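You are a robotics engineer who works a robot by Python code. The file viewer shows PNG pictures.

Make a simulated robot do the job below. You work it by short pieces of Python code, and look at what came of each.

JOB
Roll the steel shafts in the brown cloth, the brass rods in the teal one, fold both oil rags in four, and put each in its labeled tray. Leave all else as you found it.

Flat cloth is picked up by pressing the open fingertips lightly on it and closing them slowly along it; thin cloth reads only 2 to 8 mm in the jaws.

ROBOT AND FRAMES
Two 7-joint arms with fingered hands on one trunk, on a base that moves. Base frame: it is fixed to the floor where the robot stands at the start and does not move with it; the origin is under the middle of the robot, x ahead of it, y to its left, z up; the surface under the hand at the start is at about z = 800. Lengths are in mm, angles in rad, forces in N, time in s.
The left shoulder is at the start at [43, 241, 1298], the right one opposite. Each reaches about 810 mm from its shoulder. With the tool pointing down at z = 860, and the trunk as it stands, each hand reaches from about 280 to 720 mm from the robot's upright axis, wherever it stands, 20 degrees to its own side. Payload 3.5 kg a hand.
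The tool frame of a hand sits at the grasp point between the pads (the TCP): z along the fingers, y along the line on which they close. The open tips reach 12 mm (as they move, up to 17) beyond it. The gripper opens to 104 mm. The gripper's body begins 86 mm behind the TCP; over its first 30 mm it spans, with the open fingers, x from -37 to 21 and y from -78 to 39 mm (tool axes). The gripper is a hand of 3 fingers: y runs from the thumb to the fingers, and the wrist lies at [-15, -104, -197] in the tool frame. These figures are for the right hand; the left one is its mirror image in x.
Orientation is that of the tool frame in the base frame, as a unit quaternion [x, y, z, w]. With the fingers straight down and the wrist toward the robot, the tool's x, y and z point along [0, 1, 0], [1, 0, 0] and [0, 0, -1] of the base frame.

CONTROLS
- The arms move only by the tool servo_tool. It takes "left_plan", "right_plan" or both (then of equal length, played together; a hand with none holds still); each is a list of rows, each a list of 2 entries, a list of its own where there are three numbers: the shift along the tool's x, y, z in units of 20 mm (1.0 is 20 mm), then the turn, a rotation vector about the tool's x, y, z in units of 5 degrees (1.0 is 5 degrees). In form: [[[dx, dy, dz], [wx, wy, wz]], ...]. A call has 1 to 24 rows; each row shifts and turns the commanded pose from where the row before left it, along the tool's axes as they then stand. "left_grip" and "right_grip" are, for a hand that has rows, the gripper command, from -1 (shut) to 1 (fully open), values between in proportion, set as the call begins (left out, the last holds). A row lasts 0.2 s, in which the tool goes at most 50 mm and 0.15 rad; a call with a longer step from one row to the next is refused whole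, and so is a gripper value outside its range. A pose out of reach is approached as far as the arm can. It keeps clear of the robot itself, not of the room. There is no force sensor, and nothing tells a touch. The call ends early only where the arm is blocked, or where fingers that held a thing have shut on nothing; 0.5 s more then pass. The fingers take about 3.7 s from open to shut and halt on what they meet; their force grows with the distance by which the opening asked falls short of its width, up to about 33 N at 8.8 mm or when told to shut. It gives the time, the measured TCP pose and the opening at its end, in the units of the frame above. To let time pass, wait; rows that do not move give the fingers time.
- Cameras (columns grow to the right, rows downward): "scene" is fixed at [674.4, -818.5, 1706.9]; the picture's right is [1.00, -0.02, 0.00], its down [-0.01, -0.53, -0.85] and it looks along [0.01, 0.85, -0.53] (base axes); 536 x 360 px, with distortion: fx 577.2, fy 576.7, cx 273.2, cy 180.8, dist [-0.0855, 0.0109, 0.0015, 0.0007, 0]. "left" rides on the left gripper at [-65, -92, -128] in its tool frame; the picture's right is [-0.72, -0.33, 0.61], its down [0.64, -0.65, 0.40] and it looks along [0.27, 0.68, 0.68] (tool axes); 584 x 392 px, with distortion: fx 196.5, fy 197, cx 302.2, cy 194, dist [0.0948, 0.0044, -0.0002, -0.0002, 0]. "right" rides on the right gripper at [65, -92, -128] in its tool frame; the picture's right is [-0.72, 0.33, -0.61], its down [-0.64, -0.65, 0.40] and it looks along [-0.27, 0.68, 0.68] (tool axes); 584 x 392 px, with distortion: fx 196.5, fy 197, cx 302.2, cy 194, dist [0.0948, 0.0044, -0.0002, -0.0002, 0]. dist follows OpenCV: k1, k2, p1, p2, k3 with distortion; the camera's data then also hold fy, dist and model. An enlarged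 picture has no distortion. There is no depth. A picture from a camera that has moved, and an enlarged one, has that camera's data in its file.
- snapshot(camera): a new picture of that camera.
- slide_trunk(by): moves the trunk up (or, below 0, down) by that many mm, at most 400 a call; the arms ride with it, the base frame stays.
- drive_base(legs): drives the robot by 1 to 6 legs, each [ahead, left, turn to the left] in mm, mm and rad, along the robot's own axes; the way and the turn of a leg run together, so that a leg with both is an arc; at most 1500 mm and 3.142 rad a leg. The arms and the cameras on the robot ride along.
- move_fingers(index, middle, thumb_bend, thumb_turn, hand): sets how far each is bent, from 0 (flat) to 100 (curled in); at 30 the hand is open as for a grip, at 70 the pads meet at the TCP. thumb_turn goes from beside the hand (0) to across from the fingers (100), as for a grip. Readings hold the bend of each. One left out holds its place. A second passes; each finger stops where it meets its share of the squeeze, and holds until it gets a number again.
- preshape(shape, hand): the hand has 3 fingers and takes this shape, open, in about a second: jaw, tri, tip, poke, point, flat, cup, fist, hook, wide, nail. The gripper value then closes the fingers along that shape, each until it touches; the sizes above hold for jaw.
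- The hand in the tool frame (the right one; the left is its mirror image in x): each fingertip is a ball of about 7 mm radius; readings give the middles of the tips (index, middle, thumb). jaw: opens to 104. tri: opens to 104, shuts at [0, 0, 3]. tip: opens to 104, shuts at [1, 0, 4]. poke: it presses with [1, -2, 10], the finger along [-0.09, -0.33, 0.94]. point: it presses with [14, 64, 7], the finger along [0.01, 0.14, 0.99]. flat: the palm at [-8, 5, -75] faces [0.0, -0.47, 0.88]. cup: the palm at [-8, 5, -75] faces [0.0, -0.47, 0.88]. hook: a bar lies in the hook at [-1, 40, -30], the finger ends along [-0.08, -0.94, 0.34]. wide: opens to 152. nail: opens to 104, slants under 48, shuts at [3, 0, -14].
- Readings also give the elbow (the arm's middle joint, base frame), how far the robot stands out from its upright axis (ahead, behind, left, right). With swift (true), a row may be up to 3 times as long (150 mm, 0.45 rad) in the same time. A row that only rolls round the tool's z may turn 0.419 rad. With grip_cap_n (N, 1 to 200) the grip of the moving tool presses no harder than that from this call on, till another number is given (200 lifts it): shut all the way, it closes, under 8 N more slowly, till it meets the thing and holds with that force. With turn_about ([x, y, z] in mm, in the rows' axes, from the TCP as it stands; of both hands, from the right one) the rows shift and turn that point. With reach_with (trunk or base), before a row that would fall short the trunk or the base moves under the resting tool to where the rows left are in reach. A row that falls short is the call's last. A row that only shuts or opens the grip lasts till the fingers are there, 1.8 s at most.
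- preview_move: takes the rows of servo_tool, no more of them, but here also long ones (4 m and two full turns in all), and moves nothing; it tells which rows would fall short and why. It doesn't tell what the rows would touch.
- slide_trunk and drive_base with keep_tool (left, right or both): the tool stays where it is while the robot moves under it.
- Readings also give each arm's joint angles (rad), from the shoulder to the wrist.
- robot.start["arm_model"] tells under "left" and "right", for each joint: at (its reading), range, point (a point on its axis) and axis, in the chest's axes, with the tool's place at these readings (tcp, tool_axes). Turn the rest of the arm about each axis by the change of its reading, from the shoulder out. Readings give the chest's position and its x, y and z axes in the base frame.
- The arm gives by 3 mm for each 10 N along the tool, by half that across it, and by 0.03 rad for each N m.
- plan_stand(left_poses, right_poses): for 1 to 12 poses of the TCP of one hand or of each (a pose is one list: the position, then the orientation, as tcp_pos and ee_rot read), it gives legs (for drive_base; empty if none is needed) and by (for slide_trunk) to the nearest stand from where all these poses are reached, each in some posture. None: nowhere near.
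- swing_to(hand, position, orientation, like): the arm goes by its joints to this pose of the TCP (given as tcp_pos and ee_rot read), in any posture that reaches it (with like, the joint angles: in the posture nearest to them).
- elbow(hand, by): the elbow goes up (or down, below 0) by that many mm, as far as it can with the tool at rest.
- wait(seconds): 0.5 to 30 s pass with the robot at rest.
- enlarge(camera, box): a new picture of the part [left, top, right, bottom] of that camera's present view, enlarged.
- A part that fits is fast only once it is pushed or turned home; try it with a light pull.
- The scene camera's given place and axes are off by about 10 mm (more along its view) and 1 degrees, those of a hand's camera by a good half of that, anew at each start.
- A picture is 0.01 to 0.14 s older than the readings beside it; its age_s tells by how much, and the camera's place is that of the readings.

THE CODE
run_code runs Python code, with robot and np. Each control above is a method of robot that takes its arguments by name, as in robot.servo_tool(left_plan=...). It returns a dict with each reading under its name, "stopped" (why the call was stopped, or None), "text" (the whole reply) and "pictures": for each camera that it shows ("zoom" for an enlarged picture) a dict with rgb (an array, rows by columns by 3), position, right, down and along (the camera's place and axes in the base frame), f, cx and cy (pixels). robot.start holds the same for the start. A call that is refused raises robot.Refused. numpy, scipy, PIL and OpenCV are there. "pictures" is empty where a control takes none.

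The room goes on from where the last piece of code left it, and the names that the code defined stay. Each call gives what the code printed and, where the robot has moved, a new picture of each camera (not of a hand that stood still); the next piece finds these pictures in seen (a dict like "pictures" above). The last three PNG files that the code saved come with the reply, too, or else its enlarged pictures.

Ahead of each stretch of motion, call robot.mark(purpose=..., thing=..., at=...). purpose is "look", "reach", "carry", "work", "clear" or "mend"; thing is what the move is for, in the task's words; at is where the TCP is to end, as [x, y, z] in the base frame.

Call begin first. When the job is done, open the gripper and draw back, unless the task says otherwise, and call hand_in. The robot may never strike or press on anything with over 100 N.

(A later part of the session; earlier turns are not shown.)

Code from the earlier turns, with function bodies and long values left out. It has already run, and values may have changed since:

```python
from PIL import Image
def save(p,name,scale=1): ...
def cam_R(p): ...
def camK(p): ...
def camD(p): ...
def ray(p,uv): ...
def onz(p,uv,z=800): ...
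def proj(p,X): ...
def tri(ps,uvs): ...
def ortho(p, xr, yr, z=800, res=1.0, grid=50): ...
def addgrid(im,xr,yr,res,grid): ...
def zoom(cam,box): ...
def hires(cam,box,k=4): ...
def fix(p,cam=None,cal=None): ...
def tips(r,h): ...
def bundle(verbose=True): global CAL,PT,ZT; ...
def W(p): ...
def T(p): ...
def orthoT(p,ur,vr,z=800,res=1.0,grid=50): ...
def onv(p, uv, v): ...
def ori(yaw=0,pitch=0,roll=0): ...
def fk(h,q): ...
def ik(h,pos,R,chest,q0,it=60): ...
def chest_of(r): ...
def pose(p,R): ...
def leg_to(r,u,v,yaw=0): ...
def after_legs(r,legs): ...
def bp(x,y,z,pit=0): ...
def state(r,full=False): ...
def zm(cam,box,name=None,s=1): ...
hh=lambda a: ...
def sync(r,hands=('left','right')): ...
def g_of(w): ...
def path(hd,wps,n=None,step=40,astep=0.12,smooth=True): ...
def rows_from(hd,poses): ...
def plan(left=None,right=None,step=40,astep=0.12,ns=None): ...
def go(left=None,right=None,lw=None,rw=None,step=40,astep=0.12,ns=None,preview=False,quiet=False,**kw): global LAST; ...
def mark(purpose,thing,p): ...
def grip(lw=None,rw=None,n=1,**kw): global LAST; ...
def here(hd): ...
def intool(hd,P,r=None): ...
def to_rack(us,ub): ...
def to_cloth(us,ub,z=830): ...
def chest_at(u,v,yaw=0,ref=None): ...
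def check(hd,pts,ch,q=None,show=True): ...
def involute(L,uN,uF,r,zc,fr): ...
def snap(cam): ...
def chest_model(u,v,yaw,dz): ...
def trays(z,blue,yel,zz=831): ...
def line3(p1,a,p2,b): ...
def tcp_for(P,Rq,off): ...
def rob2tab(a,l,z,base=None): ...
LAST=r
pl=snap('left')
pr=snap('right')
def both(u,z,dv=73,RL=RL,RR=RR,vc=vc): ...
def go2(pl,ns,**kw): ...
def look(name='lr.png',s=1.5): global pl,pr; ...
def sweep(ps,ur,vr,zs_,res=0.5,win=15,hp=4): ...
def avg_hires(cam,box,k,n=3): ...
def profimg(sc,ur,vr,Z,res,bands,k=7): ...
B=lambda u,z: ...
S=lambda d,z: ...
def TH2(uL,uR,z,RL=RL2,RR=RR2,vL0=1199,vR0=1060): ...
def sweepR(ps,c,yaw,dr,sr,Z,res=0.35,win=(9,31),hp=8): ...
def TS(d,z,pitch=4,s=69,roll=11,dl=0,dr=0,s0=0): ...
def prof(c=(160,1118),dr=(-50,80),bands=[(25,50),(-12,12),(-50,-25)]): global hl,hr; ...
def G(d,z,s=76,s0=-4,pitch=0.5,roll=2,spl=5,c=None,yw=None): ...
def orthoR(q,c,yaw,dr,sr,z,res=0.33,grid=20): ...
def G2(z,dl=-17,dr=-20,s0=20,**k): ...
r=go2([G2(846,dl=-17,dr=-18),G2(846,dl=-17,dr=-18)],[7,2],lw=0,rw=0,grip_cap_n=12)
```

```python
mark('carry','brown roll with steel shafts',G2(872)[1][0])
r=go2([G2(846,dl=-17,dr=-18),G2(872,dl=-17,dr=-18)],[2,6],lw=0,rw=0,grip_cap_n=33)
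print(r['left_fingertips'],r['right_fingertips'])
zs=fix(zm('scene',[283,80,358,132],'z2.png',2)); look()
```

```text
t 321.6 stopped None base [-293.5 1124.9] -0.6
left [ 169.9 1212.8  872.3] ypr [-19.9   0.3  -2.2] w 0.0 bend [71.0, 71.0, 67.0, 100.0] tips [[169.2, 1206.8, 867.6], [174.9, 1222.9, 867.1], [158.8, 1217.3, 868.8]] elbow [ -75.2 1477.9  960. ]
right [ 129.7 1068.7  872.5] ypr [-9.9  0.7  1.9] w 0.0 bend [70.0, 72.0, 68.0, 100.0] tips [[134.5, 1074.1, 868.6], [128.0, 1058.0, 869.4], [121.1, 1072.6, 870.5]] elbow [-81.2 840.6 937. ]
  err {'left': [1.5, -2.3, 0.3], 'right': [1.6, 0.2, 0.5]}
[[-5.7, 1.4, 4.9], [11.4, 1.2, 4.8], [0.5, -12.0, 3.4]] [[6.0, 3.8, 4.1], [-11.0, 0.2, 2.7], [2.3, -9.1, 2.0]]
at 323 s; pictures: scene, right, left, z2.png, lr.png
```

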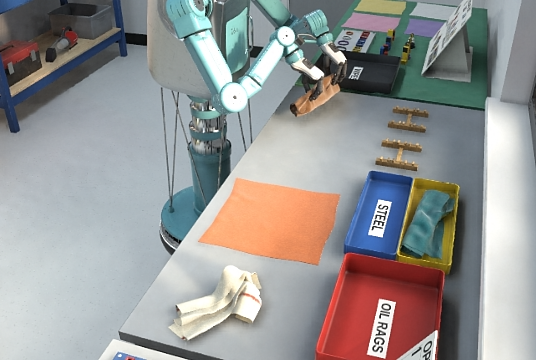

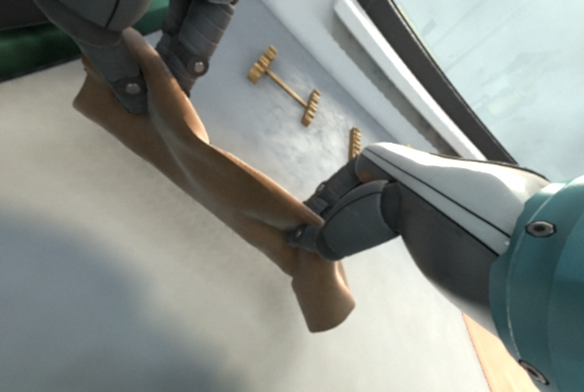

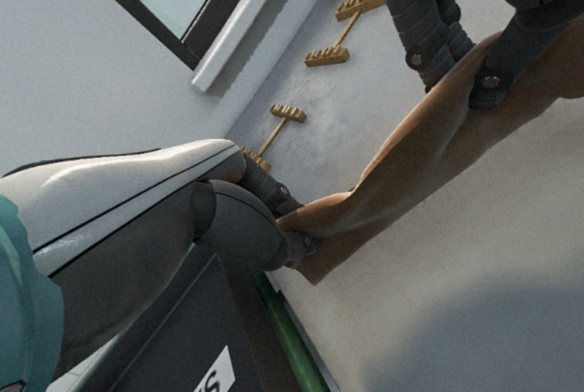

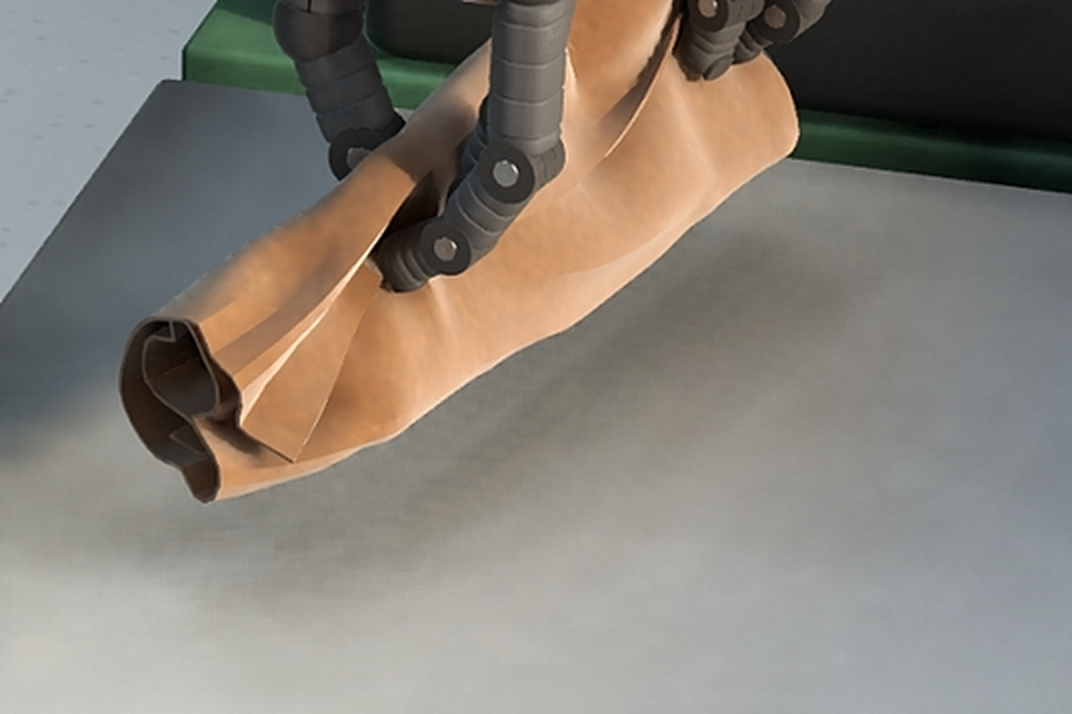

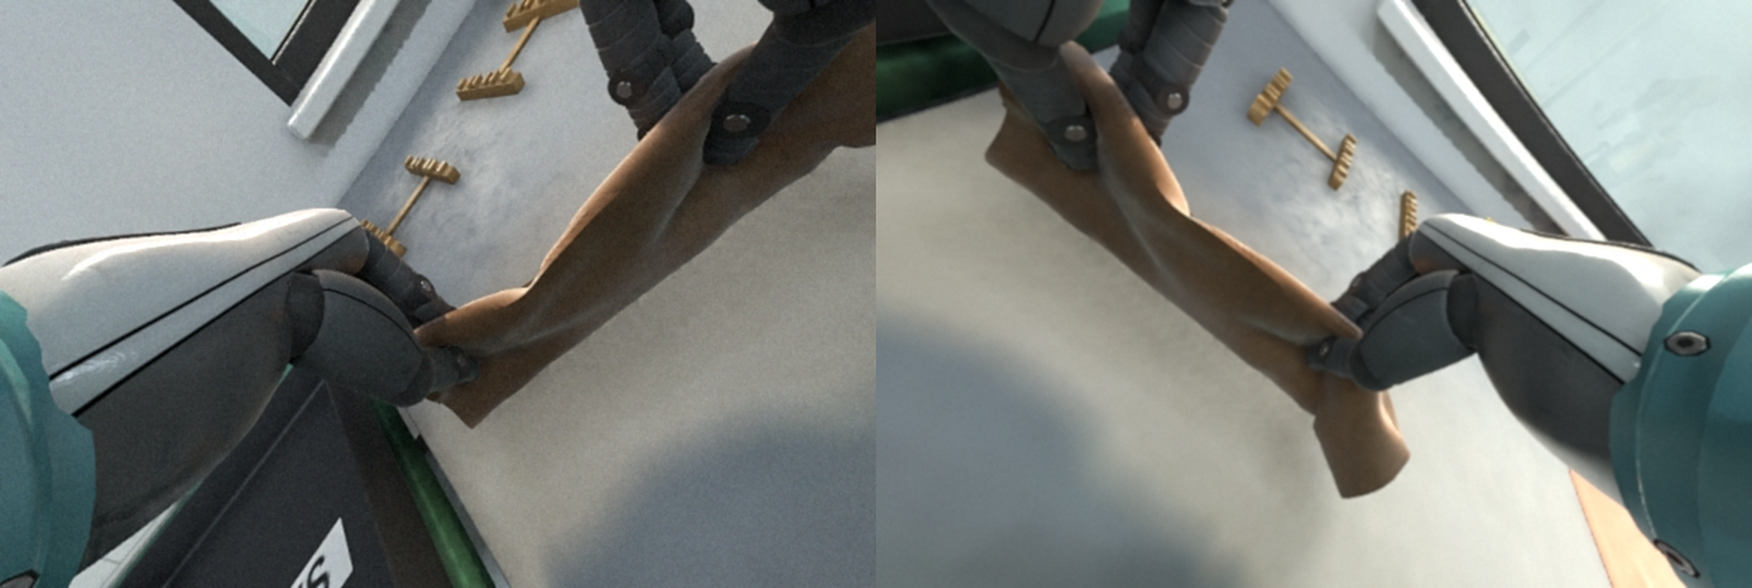

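```python
def GG(u,v,z,yw=0,pitch=0.5,tilt=2):
    a,b=G(0,z,s0=0,c=np.array([u,v,0.]),yw=yw,pitch=pitch); return (a[0]+[0,0,tilt],a[1]),b
ch=chest_model(-218,573,0,-100)
for hd,i in (('left',0),('right',1)):
    print(check(hd,[GG(u,573,z,pitch=pp)[i] for u,z,pp in ((260,890,0.5),(451,905,6),(451,848,6))],ch))
print(np.round(onv(zs,np.array([[205,500]]),985)),np.round(onv(zs,np.array([[390,437]]),1050)),np.round(onv(zs,np.array([[793,153]]),1250)))
mark('carry','brown roll with steel shafts',GG(451,573,848)[1][0])
r=go2([GG(180,1121,888,yw=-0.6)],[6],quiet=True)
leg=leg_to(LAST,-218,573,0); print(leg)
r=robot.drive_base(legs=[leg]); LAST=r; sync(r); state(r); print(r['left_fingertips'],r['right_fingertips'])
zs=fix(zm('scene',[270,135,440,255],'z2.png',2)); look()
```

```text
left [260.0, 649.0, 892.0] err 0.1 0.0 [0.69, 0.31, -0.78, 2.04, 0.2, -1.68, 0.8] elbow [18.0, 886.0, 957.0]
left [451.0, 649.0, 907.0] err 0.0 0.0 [1.05, 0.12, -0.72, 1.2, 0.29, -1.21, 0.57] elbow [100.0, 830.0, 1030.0]
left [451.0, 649.0, 850.0] err 0.1 0.0 [0.99, 0.1, -0.75, 1.09, 0.24, -1.06, 0.59] elbow [89.0, 824.0, 1015.0]
True
right [260.0, 497.0, 890.0] err 0.0 0.0 [0.7, 0.33, -0.81, 2.03, 0.22, -1.67, 0.83] elbow [21.0, 254.0, 961.0]
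right [451.0, 497.0, 905.0] err 0.0 0.0 [1.06, 0.13, -0.75, 1.2, 0.3, -1.2, 0.59] elbow [101.0, 312.0, 1033.0]
right [451.0, 497.0, 848.0] err 0.1 0.0 [1.0, 0.11, -0.78, 1.09, 0.26, -1.05, 0.61] elbow [90.0, 319.0, 1017.0]
True
[[ 98. 985. 831.]] [[ 128. 1050.  822.]] [[ 187. 1250.  821.]]
[78.34171521226675, -551.4997806069086, 0.010366525283666383]
t 328.1 stopped None base [-218.4  580.6] 0.2
left [260.5 653.3 890.1] ypr [-5.3  0.3 -2. ] w 0.0 bend [71.0, 71.0, 67.0, 100.0] tips [[261.4, 647.4, 885.4], [262.8, 664.4, 884.9], [249.1, 654.9, 887.3]] elbow [ 19.6 892.  956. ]
right [260.5 503.7 888.9] ypr [4.8 0.8 1.8] w 0.0 bend [70.0, 72.0, 69.0, 100.0] tips [[263.9, 510.1, 885.0], [261.1, 492.4, 885.8], [251.1, 504.9, 886.0]] elbow [ 23.6 259.2 961. ]
[[-5.7, 1.4, 4.9], [11.4, 1.2, 4.8], [0.6, -11.5, 2.7]] [[6.0, 3.8, 4.1], [-11.4, -0.4, 2.7], [1.9, -9.3, 2.8]]
at 328 s; pictures: scene, right, left, z2.png, lr.png
```

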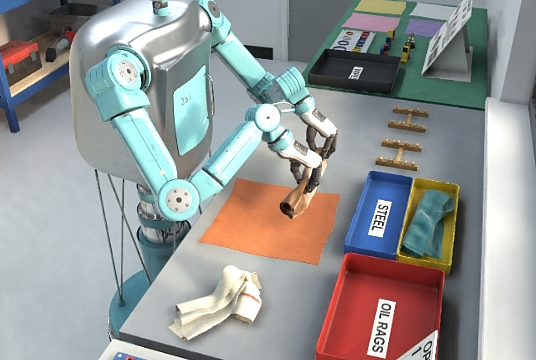

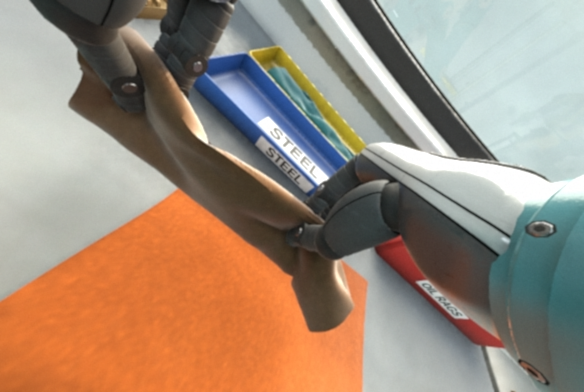

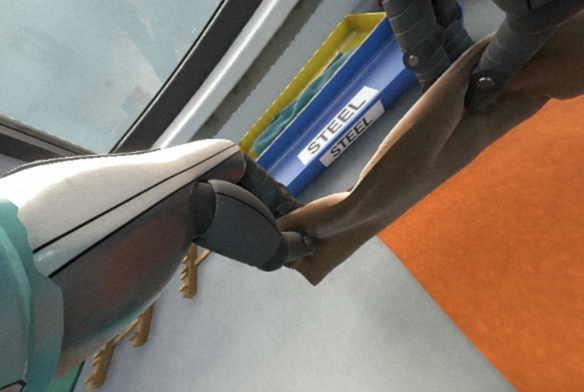

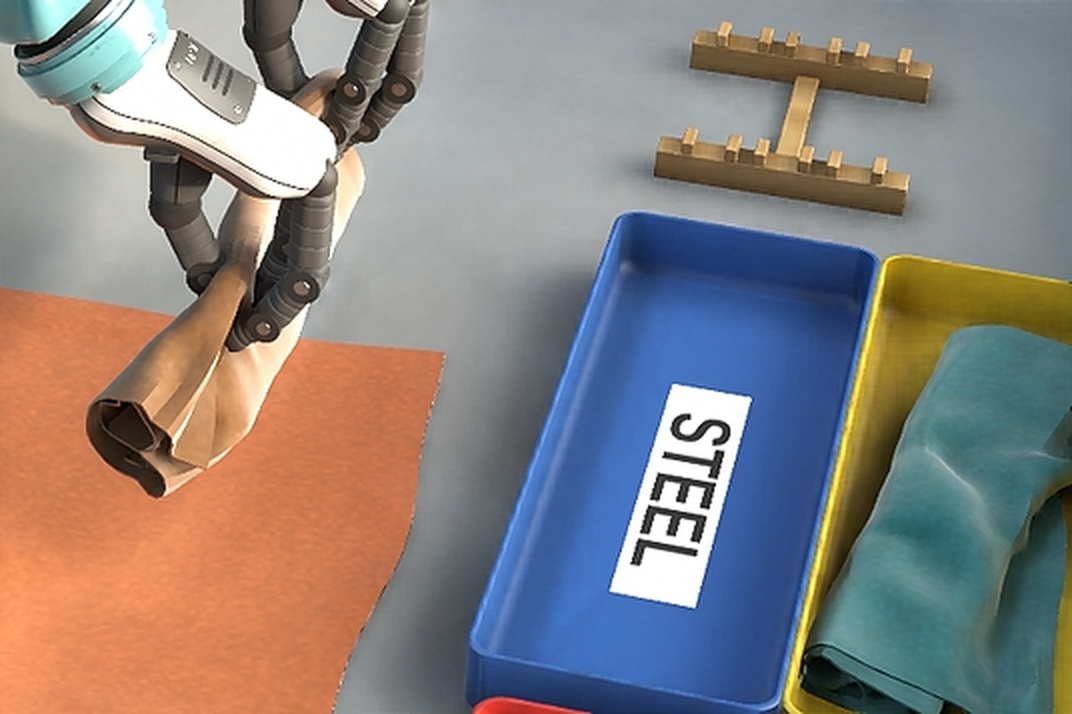

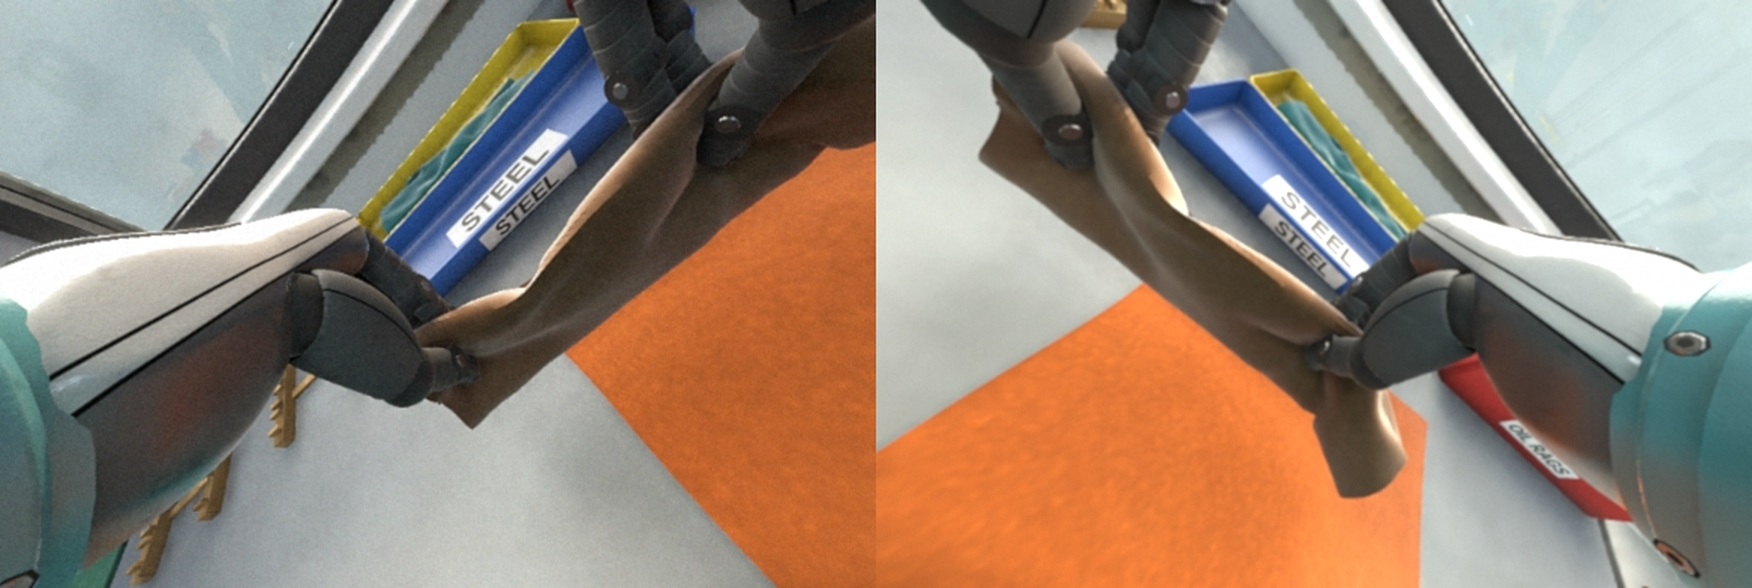

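```python
print('left end',tri([pl,pr],[(314.5,284.5),(68.5,104.5)]))
P=tri([pl,pr],[(314.5,284.5),(68.5,104.5)])
for uvr,uvs in (((310,330),(88,425)),((352,303),(135,403)),((310,330),(100,400))):
    print(tri([pr,zs],[uvr,uvs]))
```

```text
left end (array([811.8, 585.2, 855.6]), [0.31814786844735676, 0.3181478684474511])
(array([710. , 367.6, 857.5]), [0.24562364428944447, 0.24562364428949796])
(array([730.6, 345.2, 885.1]), [2.1452736470157934, 2.145273647015954])
(array([712.2, 373.9, 865.7]), [2.786191159799163, 2.786191159798983])
at 328 s; pictures: none, as the robot has not moved
```

```python
print(T(np.array([811.8,585.2,855.6])),T(np.array([710.,367.6,857.5])),T(np.array([730.6,345.2,885.1])))
print(np.round(onv(zs,np.array([[160,497],[88,425],[135,403],[208,465]]),428)))
print(np.round(onv(zs,np.array([[240,445]]),485)))
```

```text
[236.  681.9 855.6] [210.1 443.1 857.5] [236.9 428.6 885.1]
[[246. 428. 839.]
 [215. 428. 869.]
 [235. 428. 884.]
 [267. 428. 860.]]
[[266. 485. 830.]]
at 328 s; pictures: none, as the robot has not moved
```

```python
mark('carry','brown roll with steel shafts',GG(456,570,862)[1][0])
r=go2([GG(320,576,912,pitch=2,tilt=1),GG(430,571,912,pitch=4,tilt=1),GG(456,570,896,pitch=4,tilt=1)],[3,4,2],quiet=True)
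zs=fix(zm('scene',[335,140,470,275],'z1.png',2))
look()
state(r)
```

```text
t 331.0 stopped None base [-218.4  580.3] 0.2
left [455.5 646.6 897.9] ypr [-5.1  4.1 -2. ] w 0.0 bend [71.0, 71.0, 67.0, 100.0] tips [[456.7, 640.6, 893.3], [458.0, 657.6, 892.8], [444.3, 648.1, 894.4]] elbow [ 104.5  822.8 1034. ]
right [455.8 494.5 896.7] ypr [5. 4. 2.] w 0.0 bend [70.0, 72.0, 69.0, 100.0] tips [[459.3, 501.0, 893.1], [456.6, 483.2, 893.6], [446.6, 495.7, 893.3]] elbow [ 105.7  319.  1033. ]
at 331 s; pictures: scene, right, left, z1.png, lr.png
```

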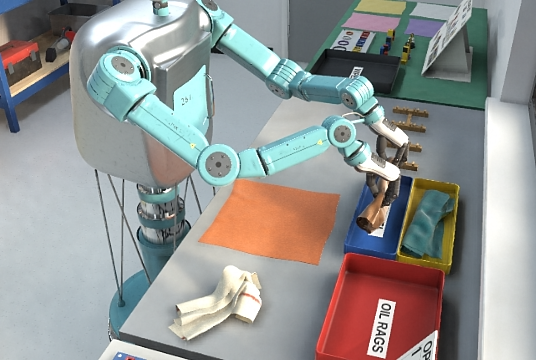

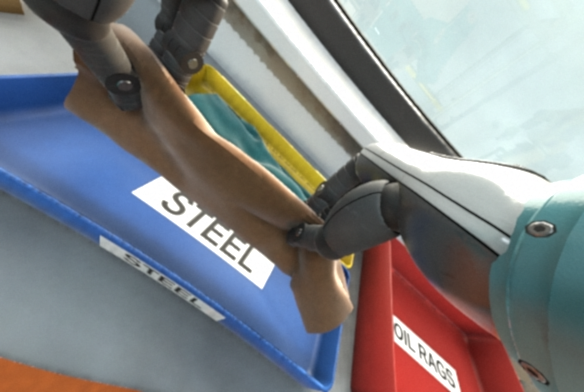

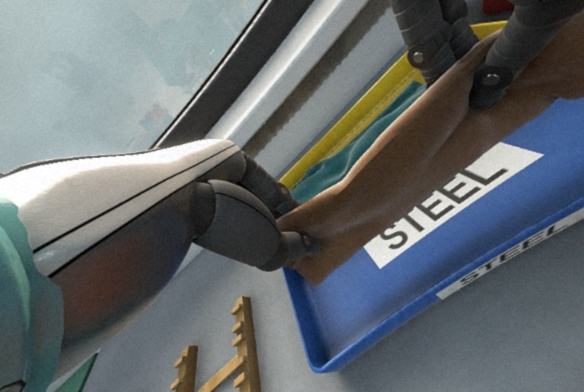

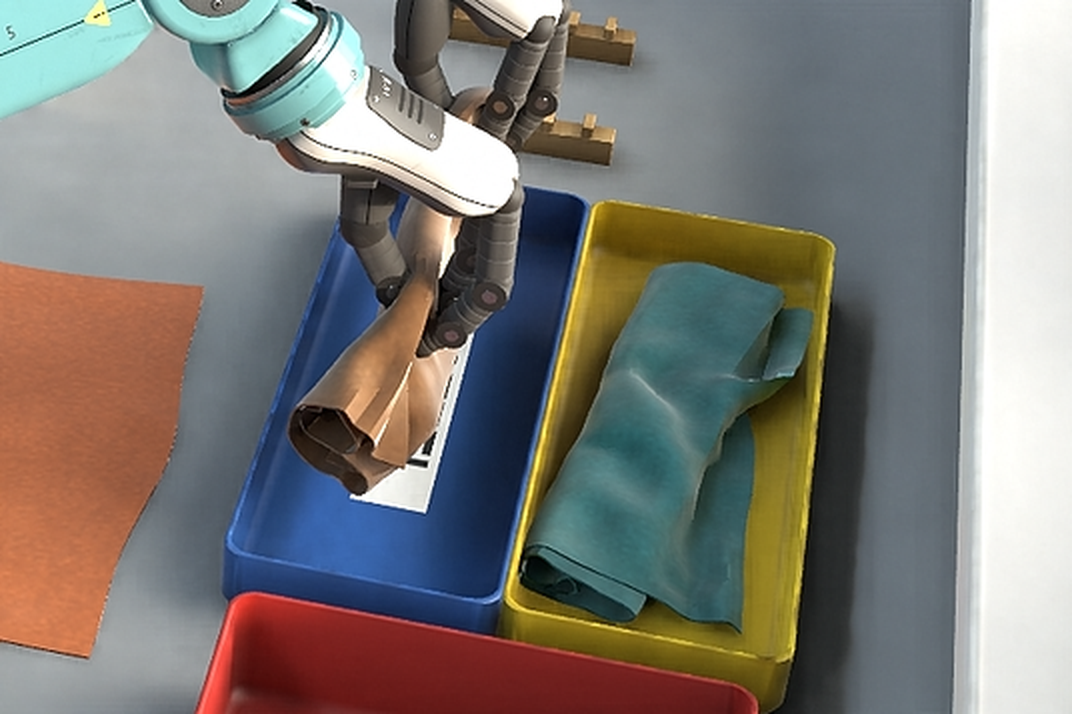

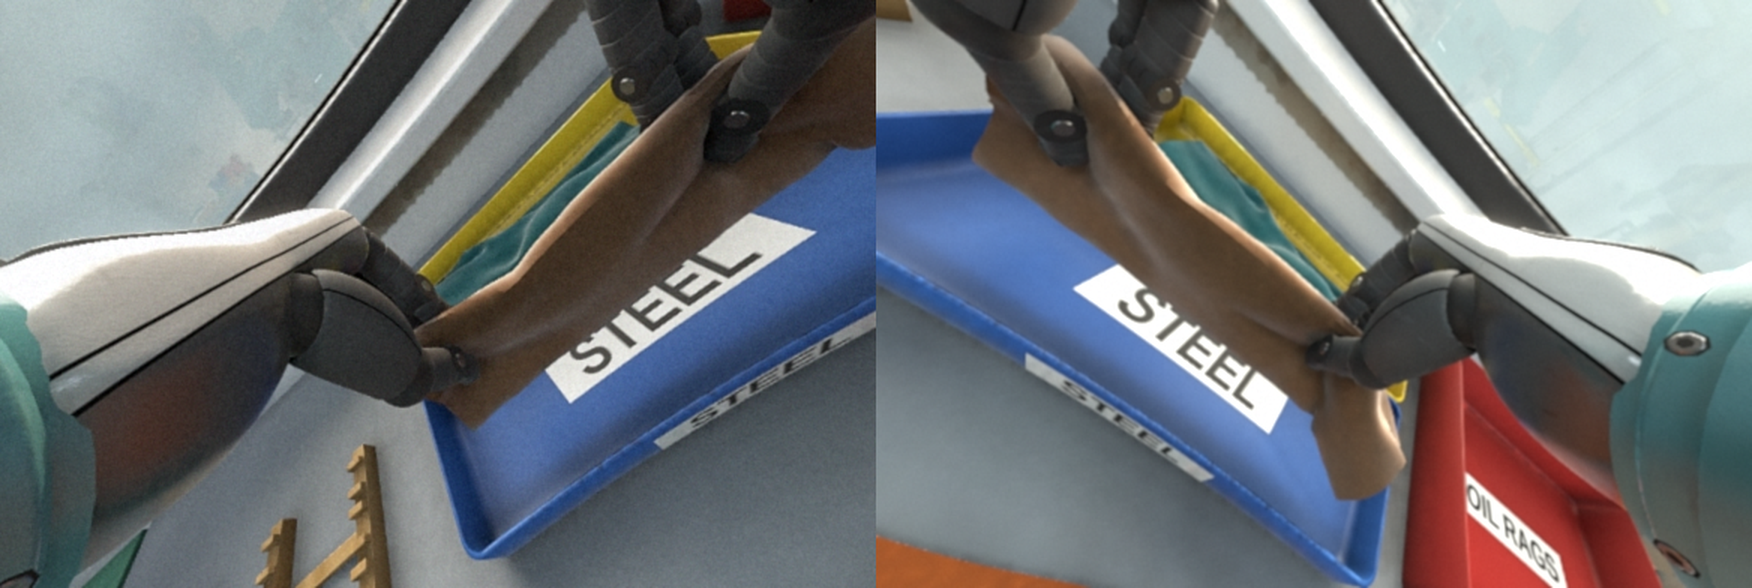

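```python
wps=[GG(452,570,866,pitch=4,tilt=1),GG(452,570,852,pitch=4,tilt=0),GG(462,570,848,pitch=6,tilt=0),GG(474,570,840,pitch=8,tilt=0)]
go2(wps,[3,3,2,2],preview=True)
mark('carry','brown roll with steel shafts',wps[-1][1][0])
r=go2(wps,[3,3,2,2])
zs=fix(zm('scene',[335,140,470,275],'z1.png',2)); look()
```

```text
every row is in reach
left fingertips at the last pose, as now bent (base frame): [[1024.0, 469.0, 837.0], [1031.0, 484.0, 836.0], [1015.0, 480.0, 836.0]]
right fingertips at the last pose, as now bent (base frame): [[982.0, 336.0, 837.0], [973.0, 320.0, 837.0], [968.0, 335.0, 836.0]]
t 333.6 stopped None base [-218.4  580.3] 0.2
left [472.7 646.1 846.6] ypr [-5.1  8.  -2. ] w 0.0 bend [71.0, 71.0, 67.0, 100.0] tips [[474.2, 640.1, 842.1], [474.2, 656.1, 841.6], [461.8, 647.6, 842.3]] elbow [  98.  811. 1024.]
right [473.  494.8 846.6] ypr [5.1 8.4 2. ] w 0.0 bend [70.0, 72.0, 69.0, 100.0] tips [[476.8, 501.3, 843.3], [474.1, 483.5, 843.5], [464.1, 496.0, 842.5]] elbow [  98.3  328.1 1022. ]
  err {'left': [-1.3, 0.1, 6.6], 'right': [-1.0, 0.8, 6.6]}
at 334 s; pictures: scene, right, left, z1.png, lr.png
```

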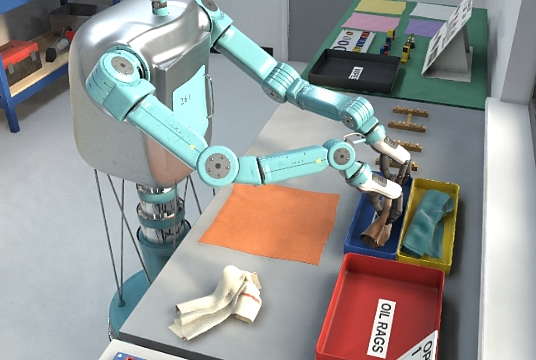

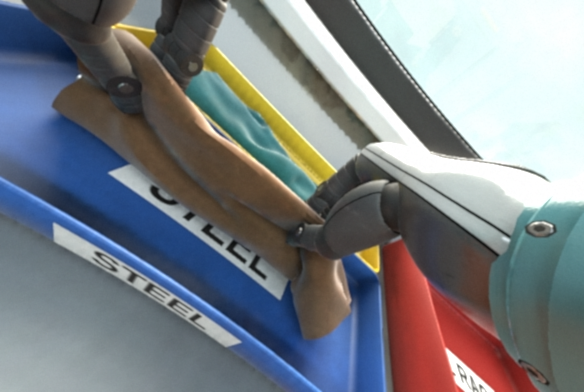

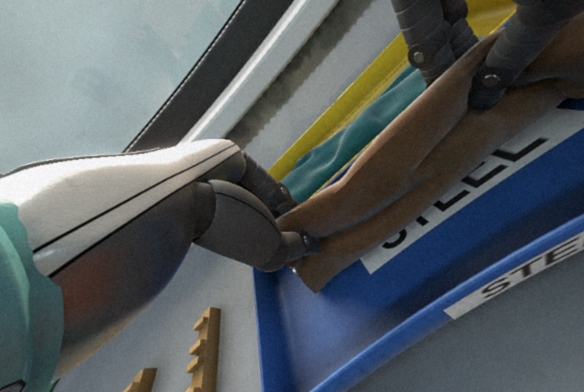

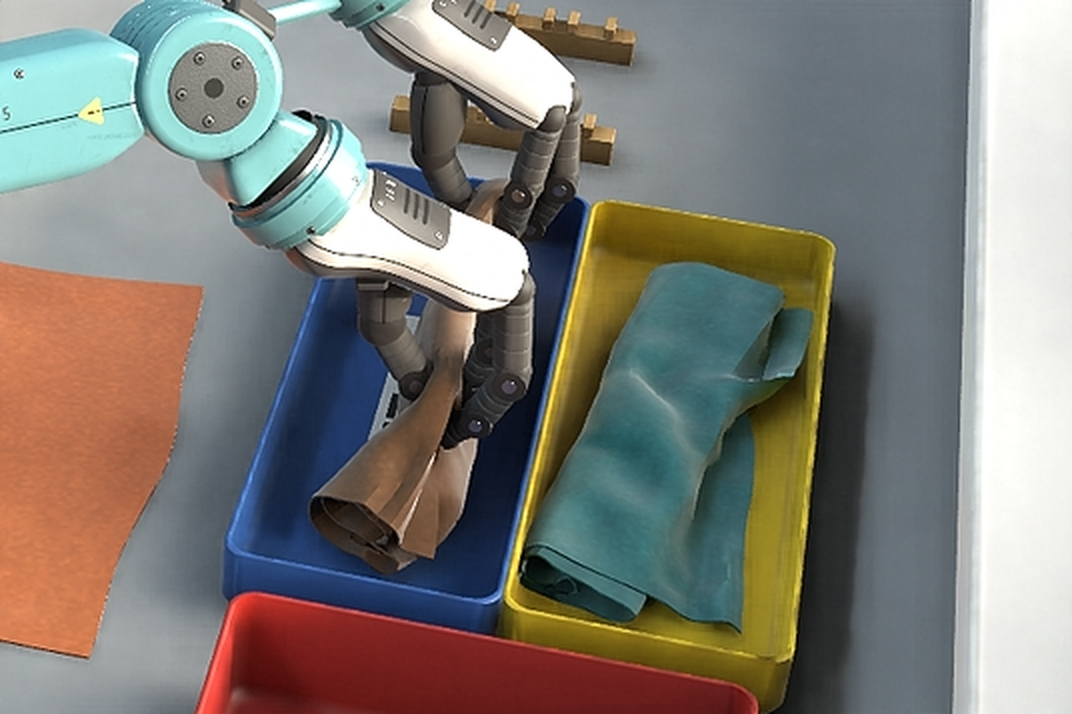

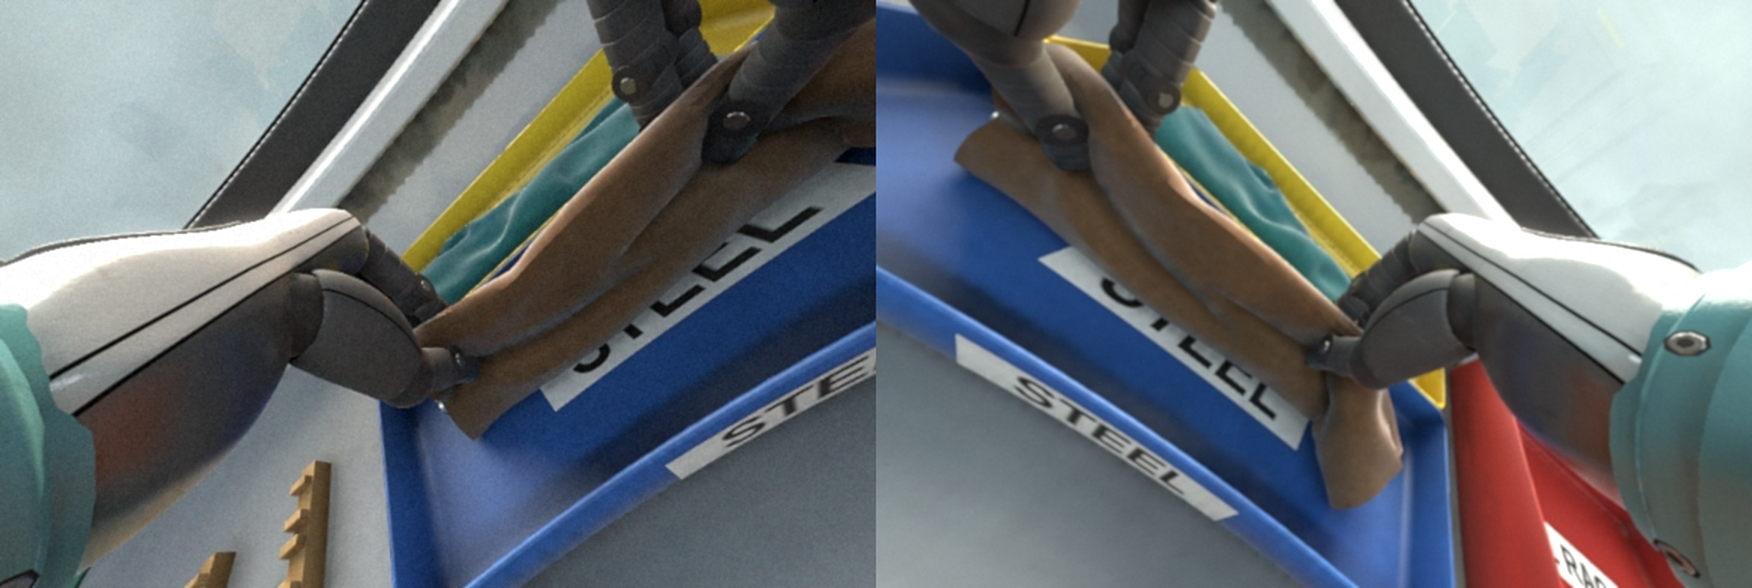

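```python
mark('clear','brown roll with steel shafts',GG(466,590,900)[1][0])
r=go2([GG(470,570,850,pitch=6,tilt=0),GG(468,570,853,pitch=6,tilt=0),GG(462,570,895,pitch=4,tilt=0)],[2,6,3],lw=46,rw=46,quiet=True)
a,b=GG(455,570,897,pitch=2,tilt=0)
r=go(left=[(np.array([455,735,897.]),ori(-5,2,-14))],right=[b],ns=[3])
zs=fix(zm('scene',[350,160,440,265],'z1.png',2)); look()
za=fix(zm('left',[300,120,460,300],'z2.png',2))
```

```text
t 338.1 stopped None base [-218.4  580.3] 0.2
left [455.  736.4 897.7] ypr [ -4.8   2.3 -13.9] w 45.6 bend [52.0, 52.0, 53.0, 100.0] tips [[484.4, 727.2, 896.4], [485.8, 743.6, 892.6], [424.6, 737.6, 893.8]] elbow [  87.6  890.9 1024. ]
right [454.2 493.5 896.6] ypr [5.  1.9 1.9] w 45.3 bend [52.0, 52.0, 53.0, 100.0] tips [[483.6, 502.4, 894.2], [485.8, 485.4, 893.0], [424.0, 491.2, 893.4]] elbow [ 109.1  321.3 1039. ]
  err {'left': [-0.0, 1.4, 0.7], 'right': [-0.8, -0.5, -0.4]}
at 338 s; pictures: scene, right, left, z1.png, lr.png, z2.png
```

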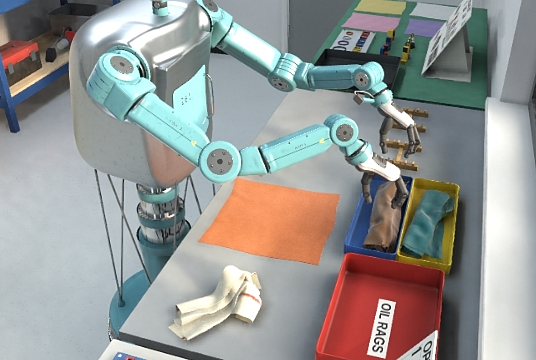

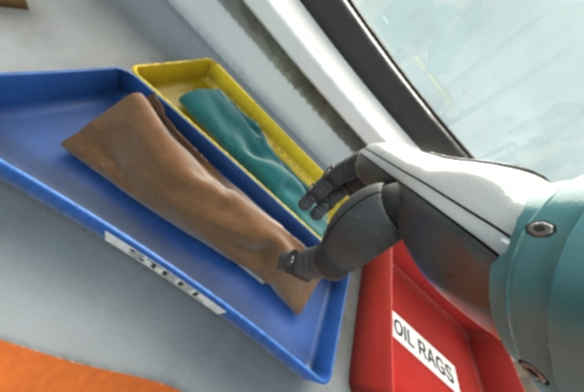

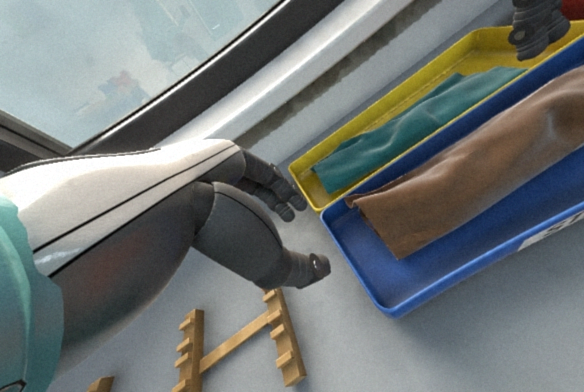

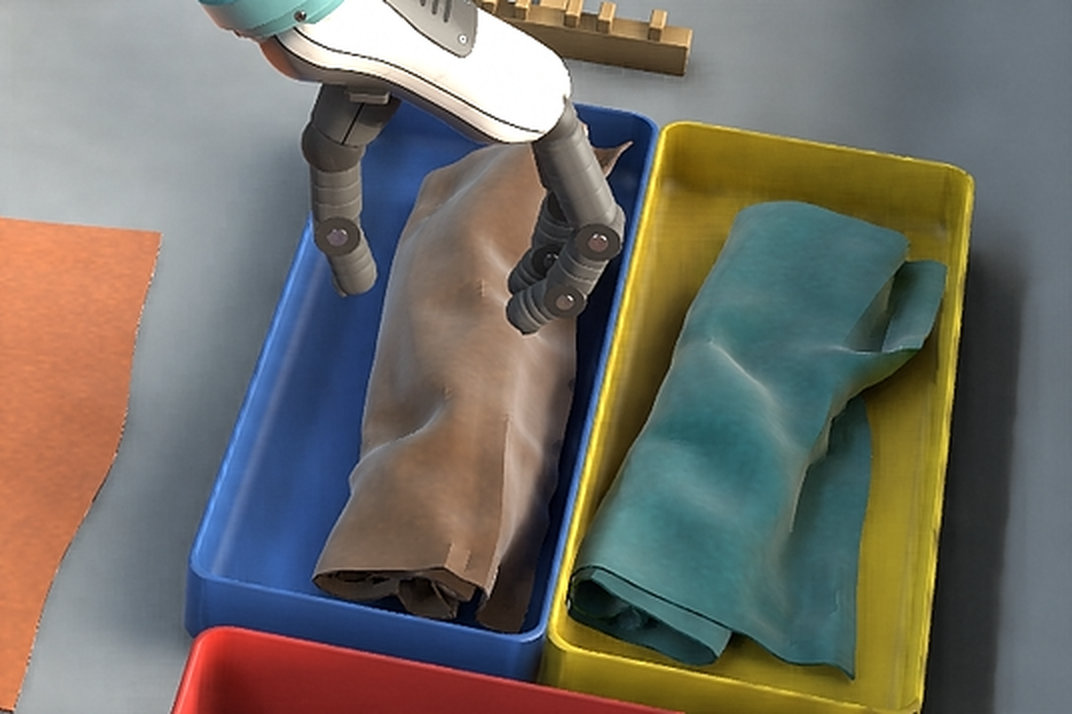

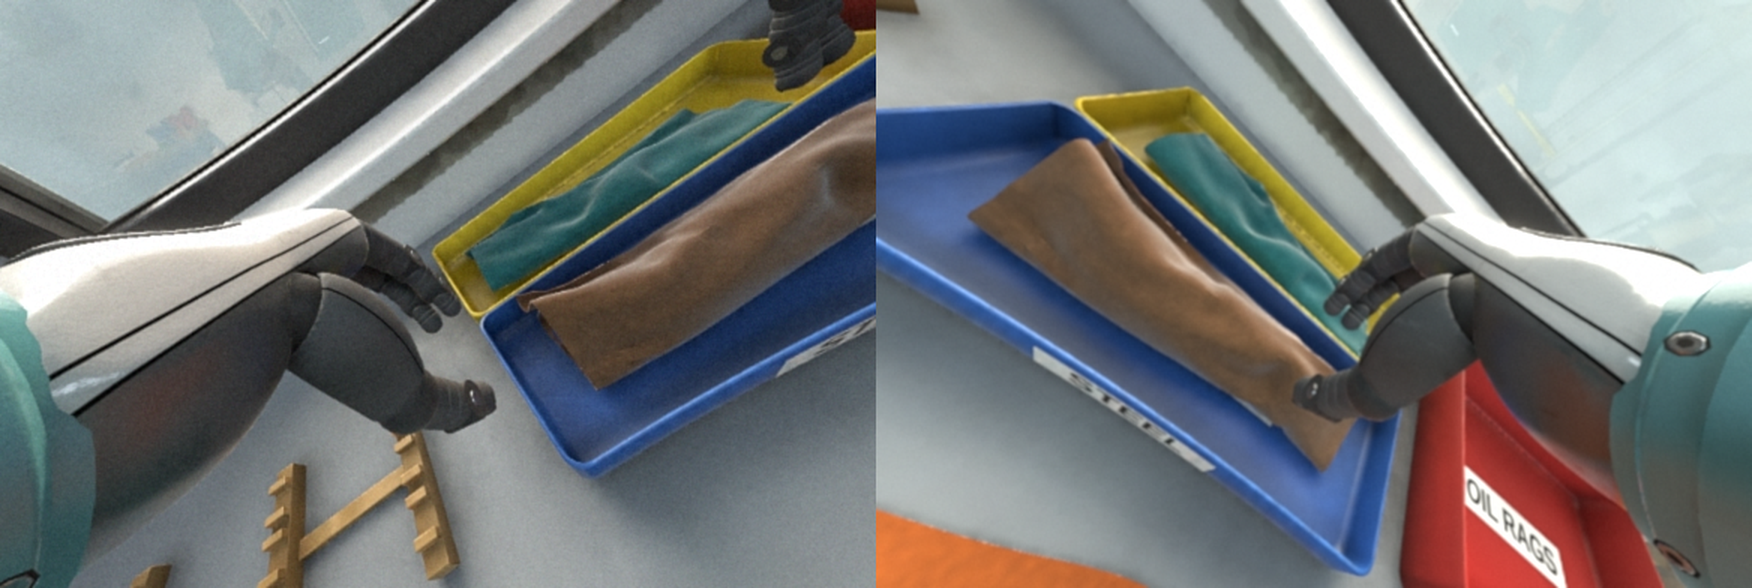

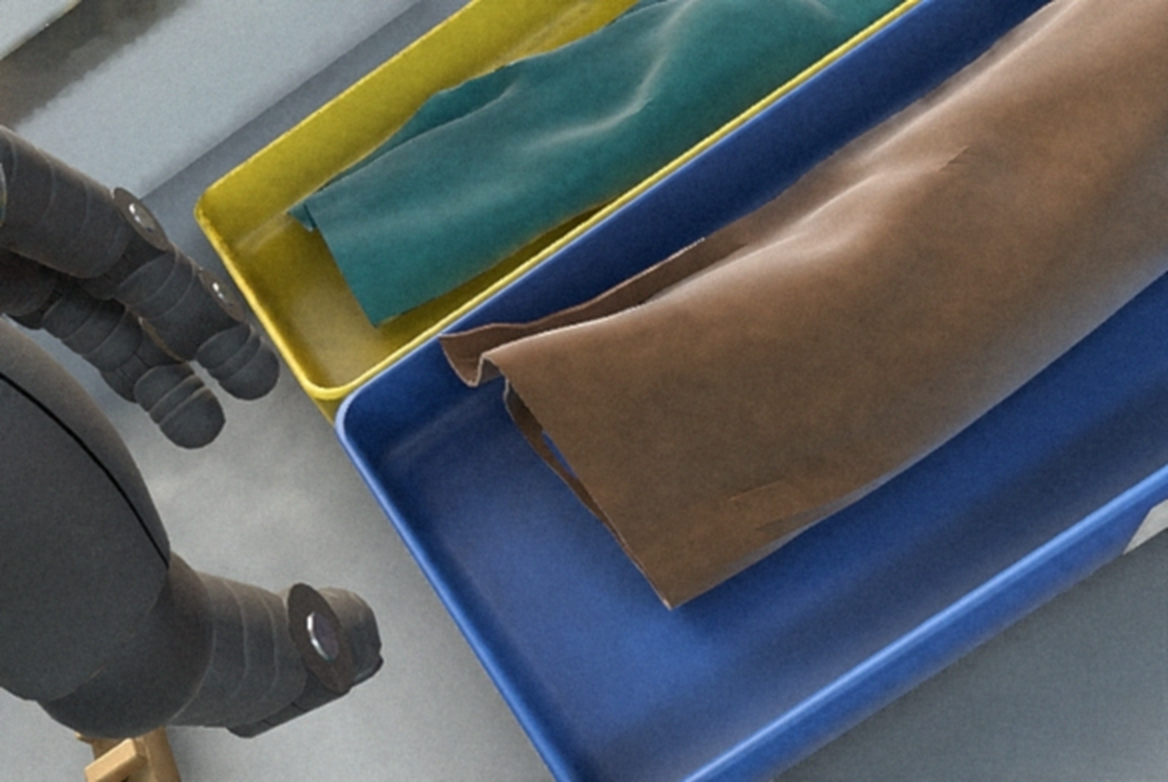

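```python
za=fix(zm('left',[335,185,415,265],'z1.png',2))
zb=fix(zm('right',[55,80,175,170],'z2.png',2))
hl=fix(hires('left',[290,60,584,330],3))
Image.fromarray(np.vstack([orthoT(q,(380,520),(380,740),z=z,res=0.36,grid=20) for q,z in ((hl,812),(zs,812))])).save('o.png')
print(T(za['position']))
```

```text
[ 354.2  712.3 1031. ]
at 338 s; pictures: z1.png, z2.png, o.png
```

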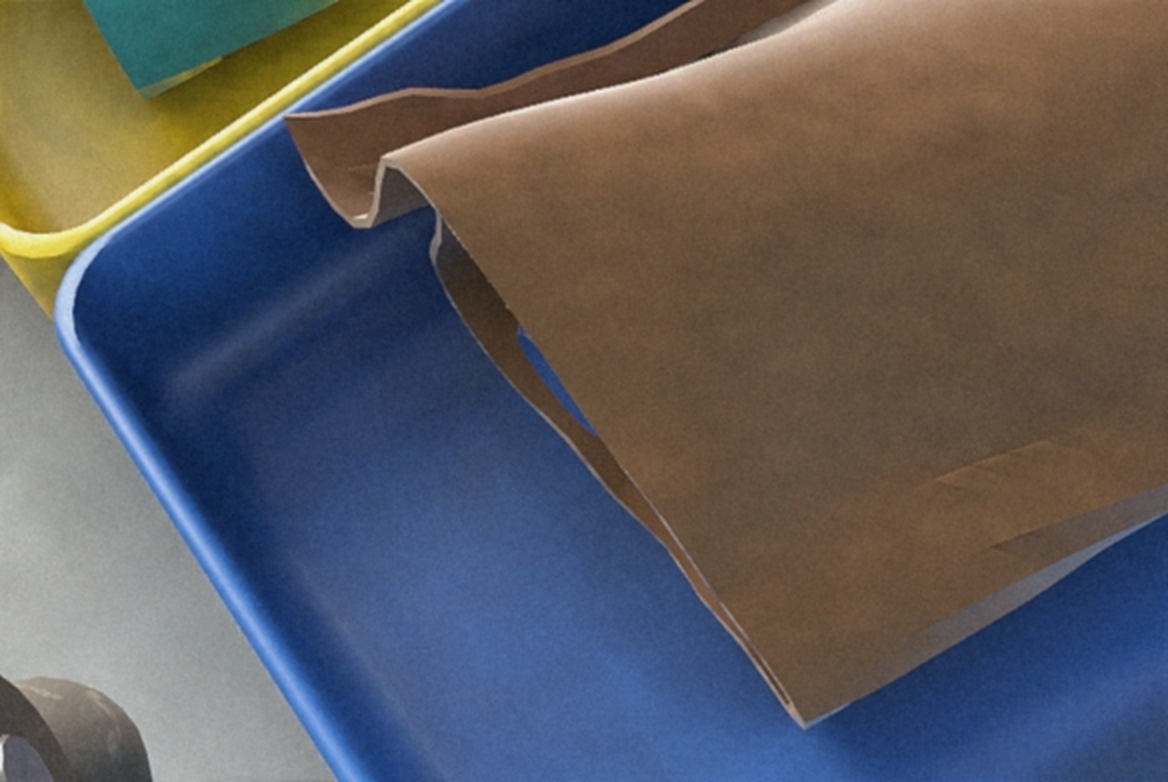

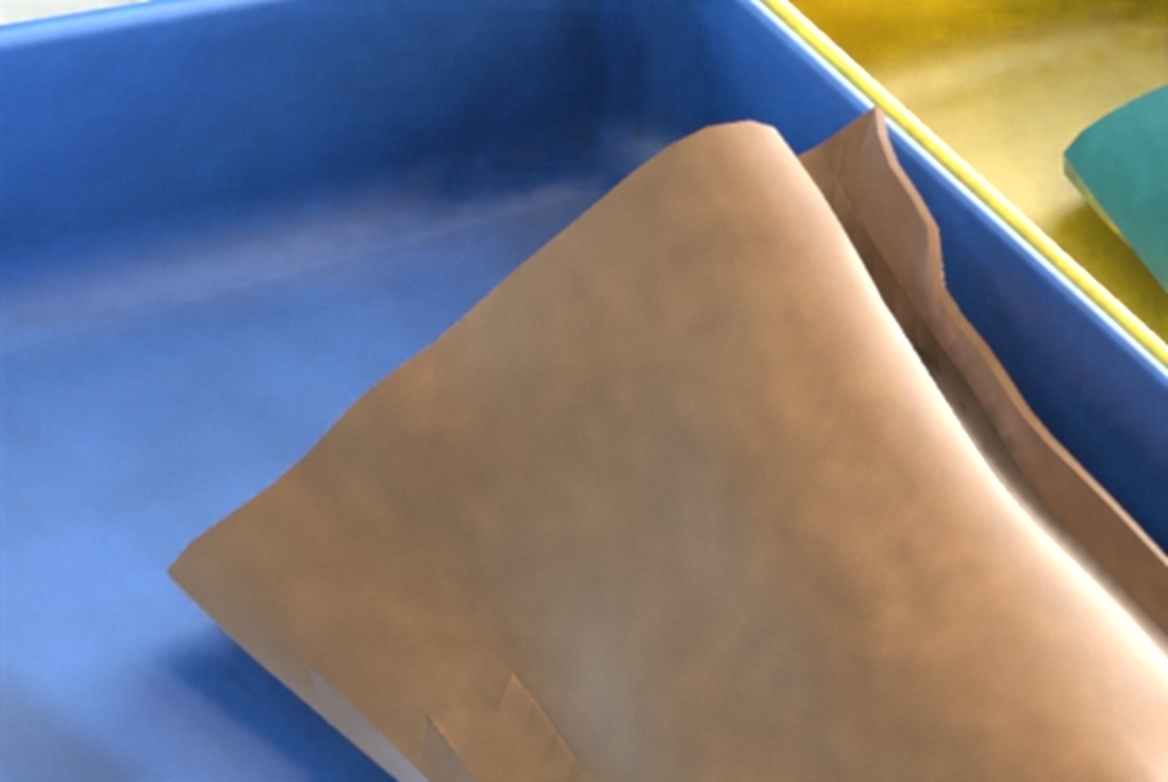

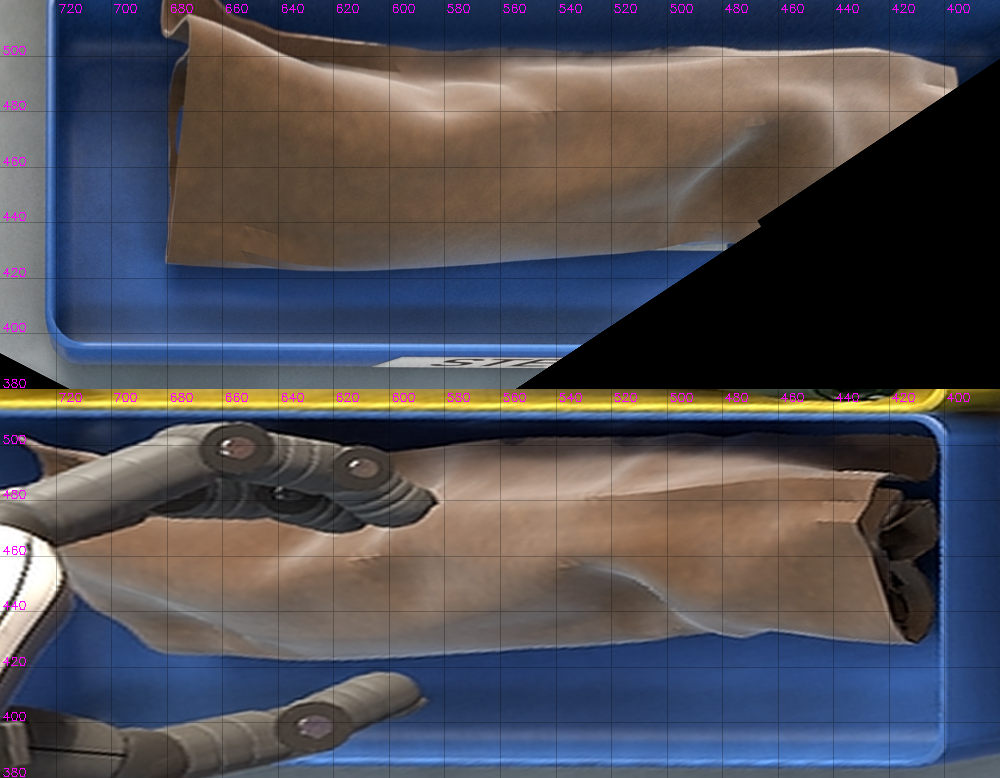

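```python
moff=np.array([11,59,4.]); RP=ori(0,0,-45)
def PK(u,v,z,Rq=None): Rq=RP if Rq is None else Rq; return (tcp_for([u,v,z],Rq,moff),Rq)
wp=[PK(473,712,868),PK(473,692,830),PK(473,690,812),PK(473,655,812)]
go(left=wp,preview=True)
mark('mend','steel shafts in the brown cloth',wp[-1][0])
r=robot.move_fingers(hand='left',index=90,middle=30,thumb_bend=30); LAST=r
r=go(left=wp[:1],ns=[6]); print(r['left_fingertips'])
pl=snap('left'); save(pl,'l.png',2)
print(np.round(proj(pl,W(np.array([[473,676,812.]])))),T(pl['position']))
```

```text
every row is in reach
left fingertips at the last pose, as now bent (base frame): [[996.0, 482.0, 825.0], [1000.0, 493.0, 812.0], [940.0, 506.0, 821.0]]
t 341.2 stopped None base [-218.4  580.3] 0.2
left [413.7 708.6 879.3] ypr [  0.2   0.1 -45.2] w 44.4 bend [90.0, 30.0, 35.0, 100.0] tips [[397.4, 733.1, 908.5], [472.9, 713.3, 869.0], [354.7, 711.3, 875.7]] elbow [ 33.7 900.  971. ]
right [454.3 493.9 896.9] ypr [5.  2.1 1.9] w 45.3 bend [52.0, 52.0, 53.0, 100.0] tips [[483.7, 502.8, 894.6], [485.9, 485.7, 893.3], [424.1, 491.5, 893.6]] elbow [ 109.1  321.3 1039. ]
  err {'left': [-0.3, 1.6, 0.7]}
[[-3.5, -16.2, -38.0], [10.5, 59.2, 4.2], [4.5, -59.0, 0.4]]
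[[308. 222.]] [ 320.4  751.4 1013.2]
at 341 s; pictures: scene, left, l.png
```

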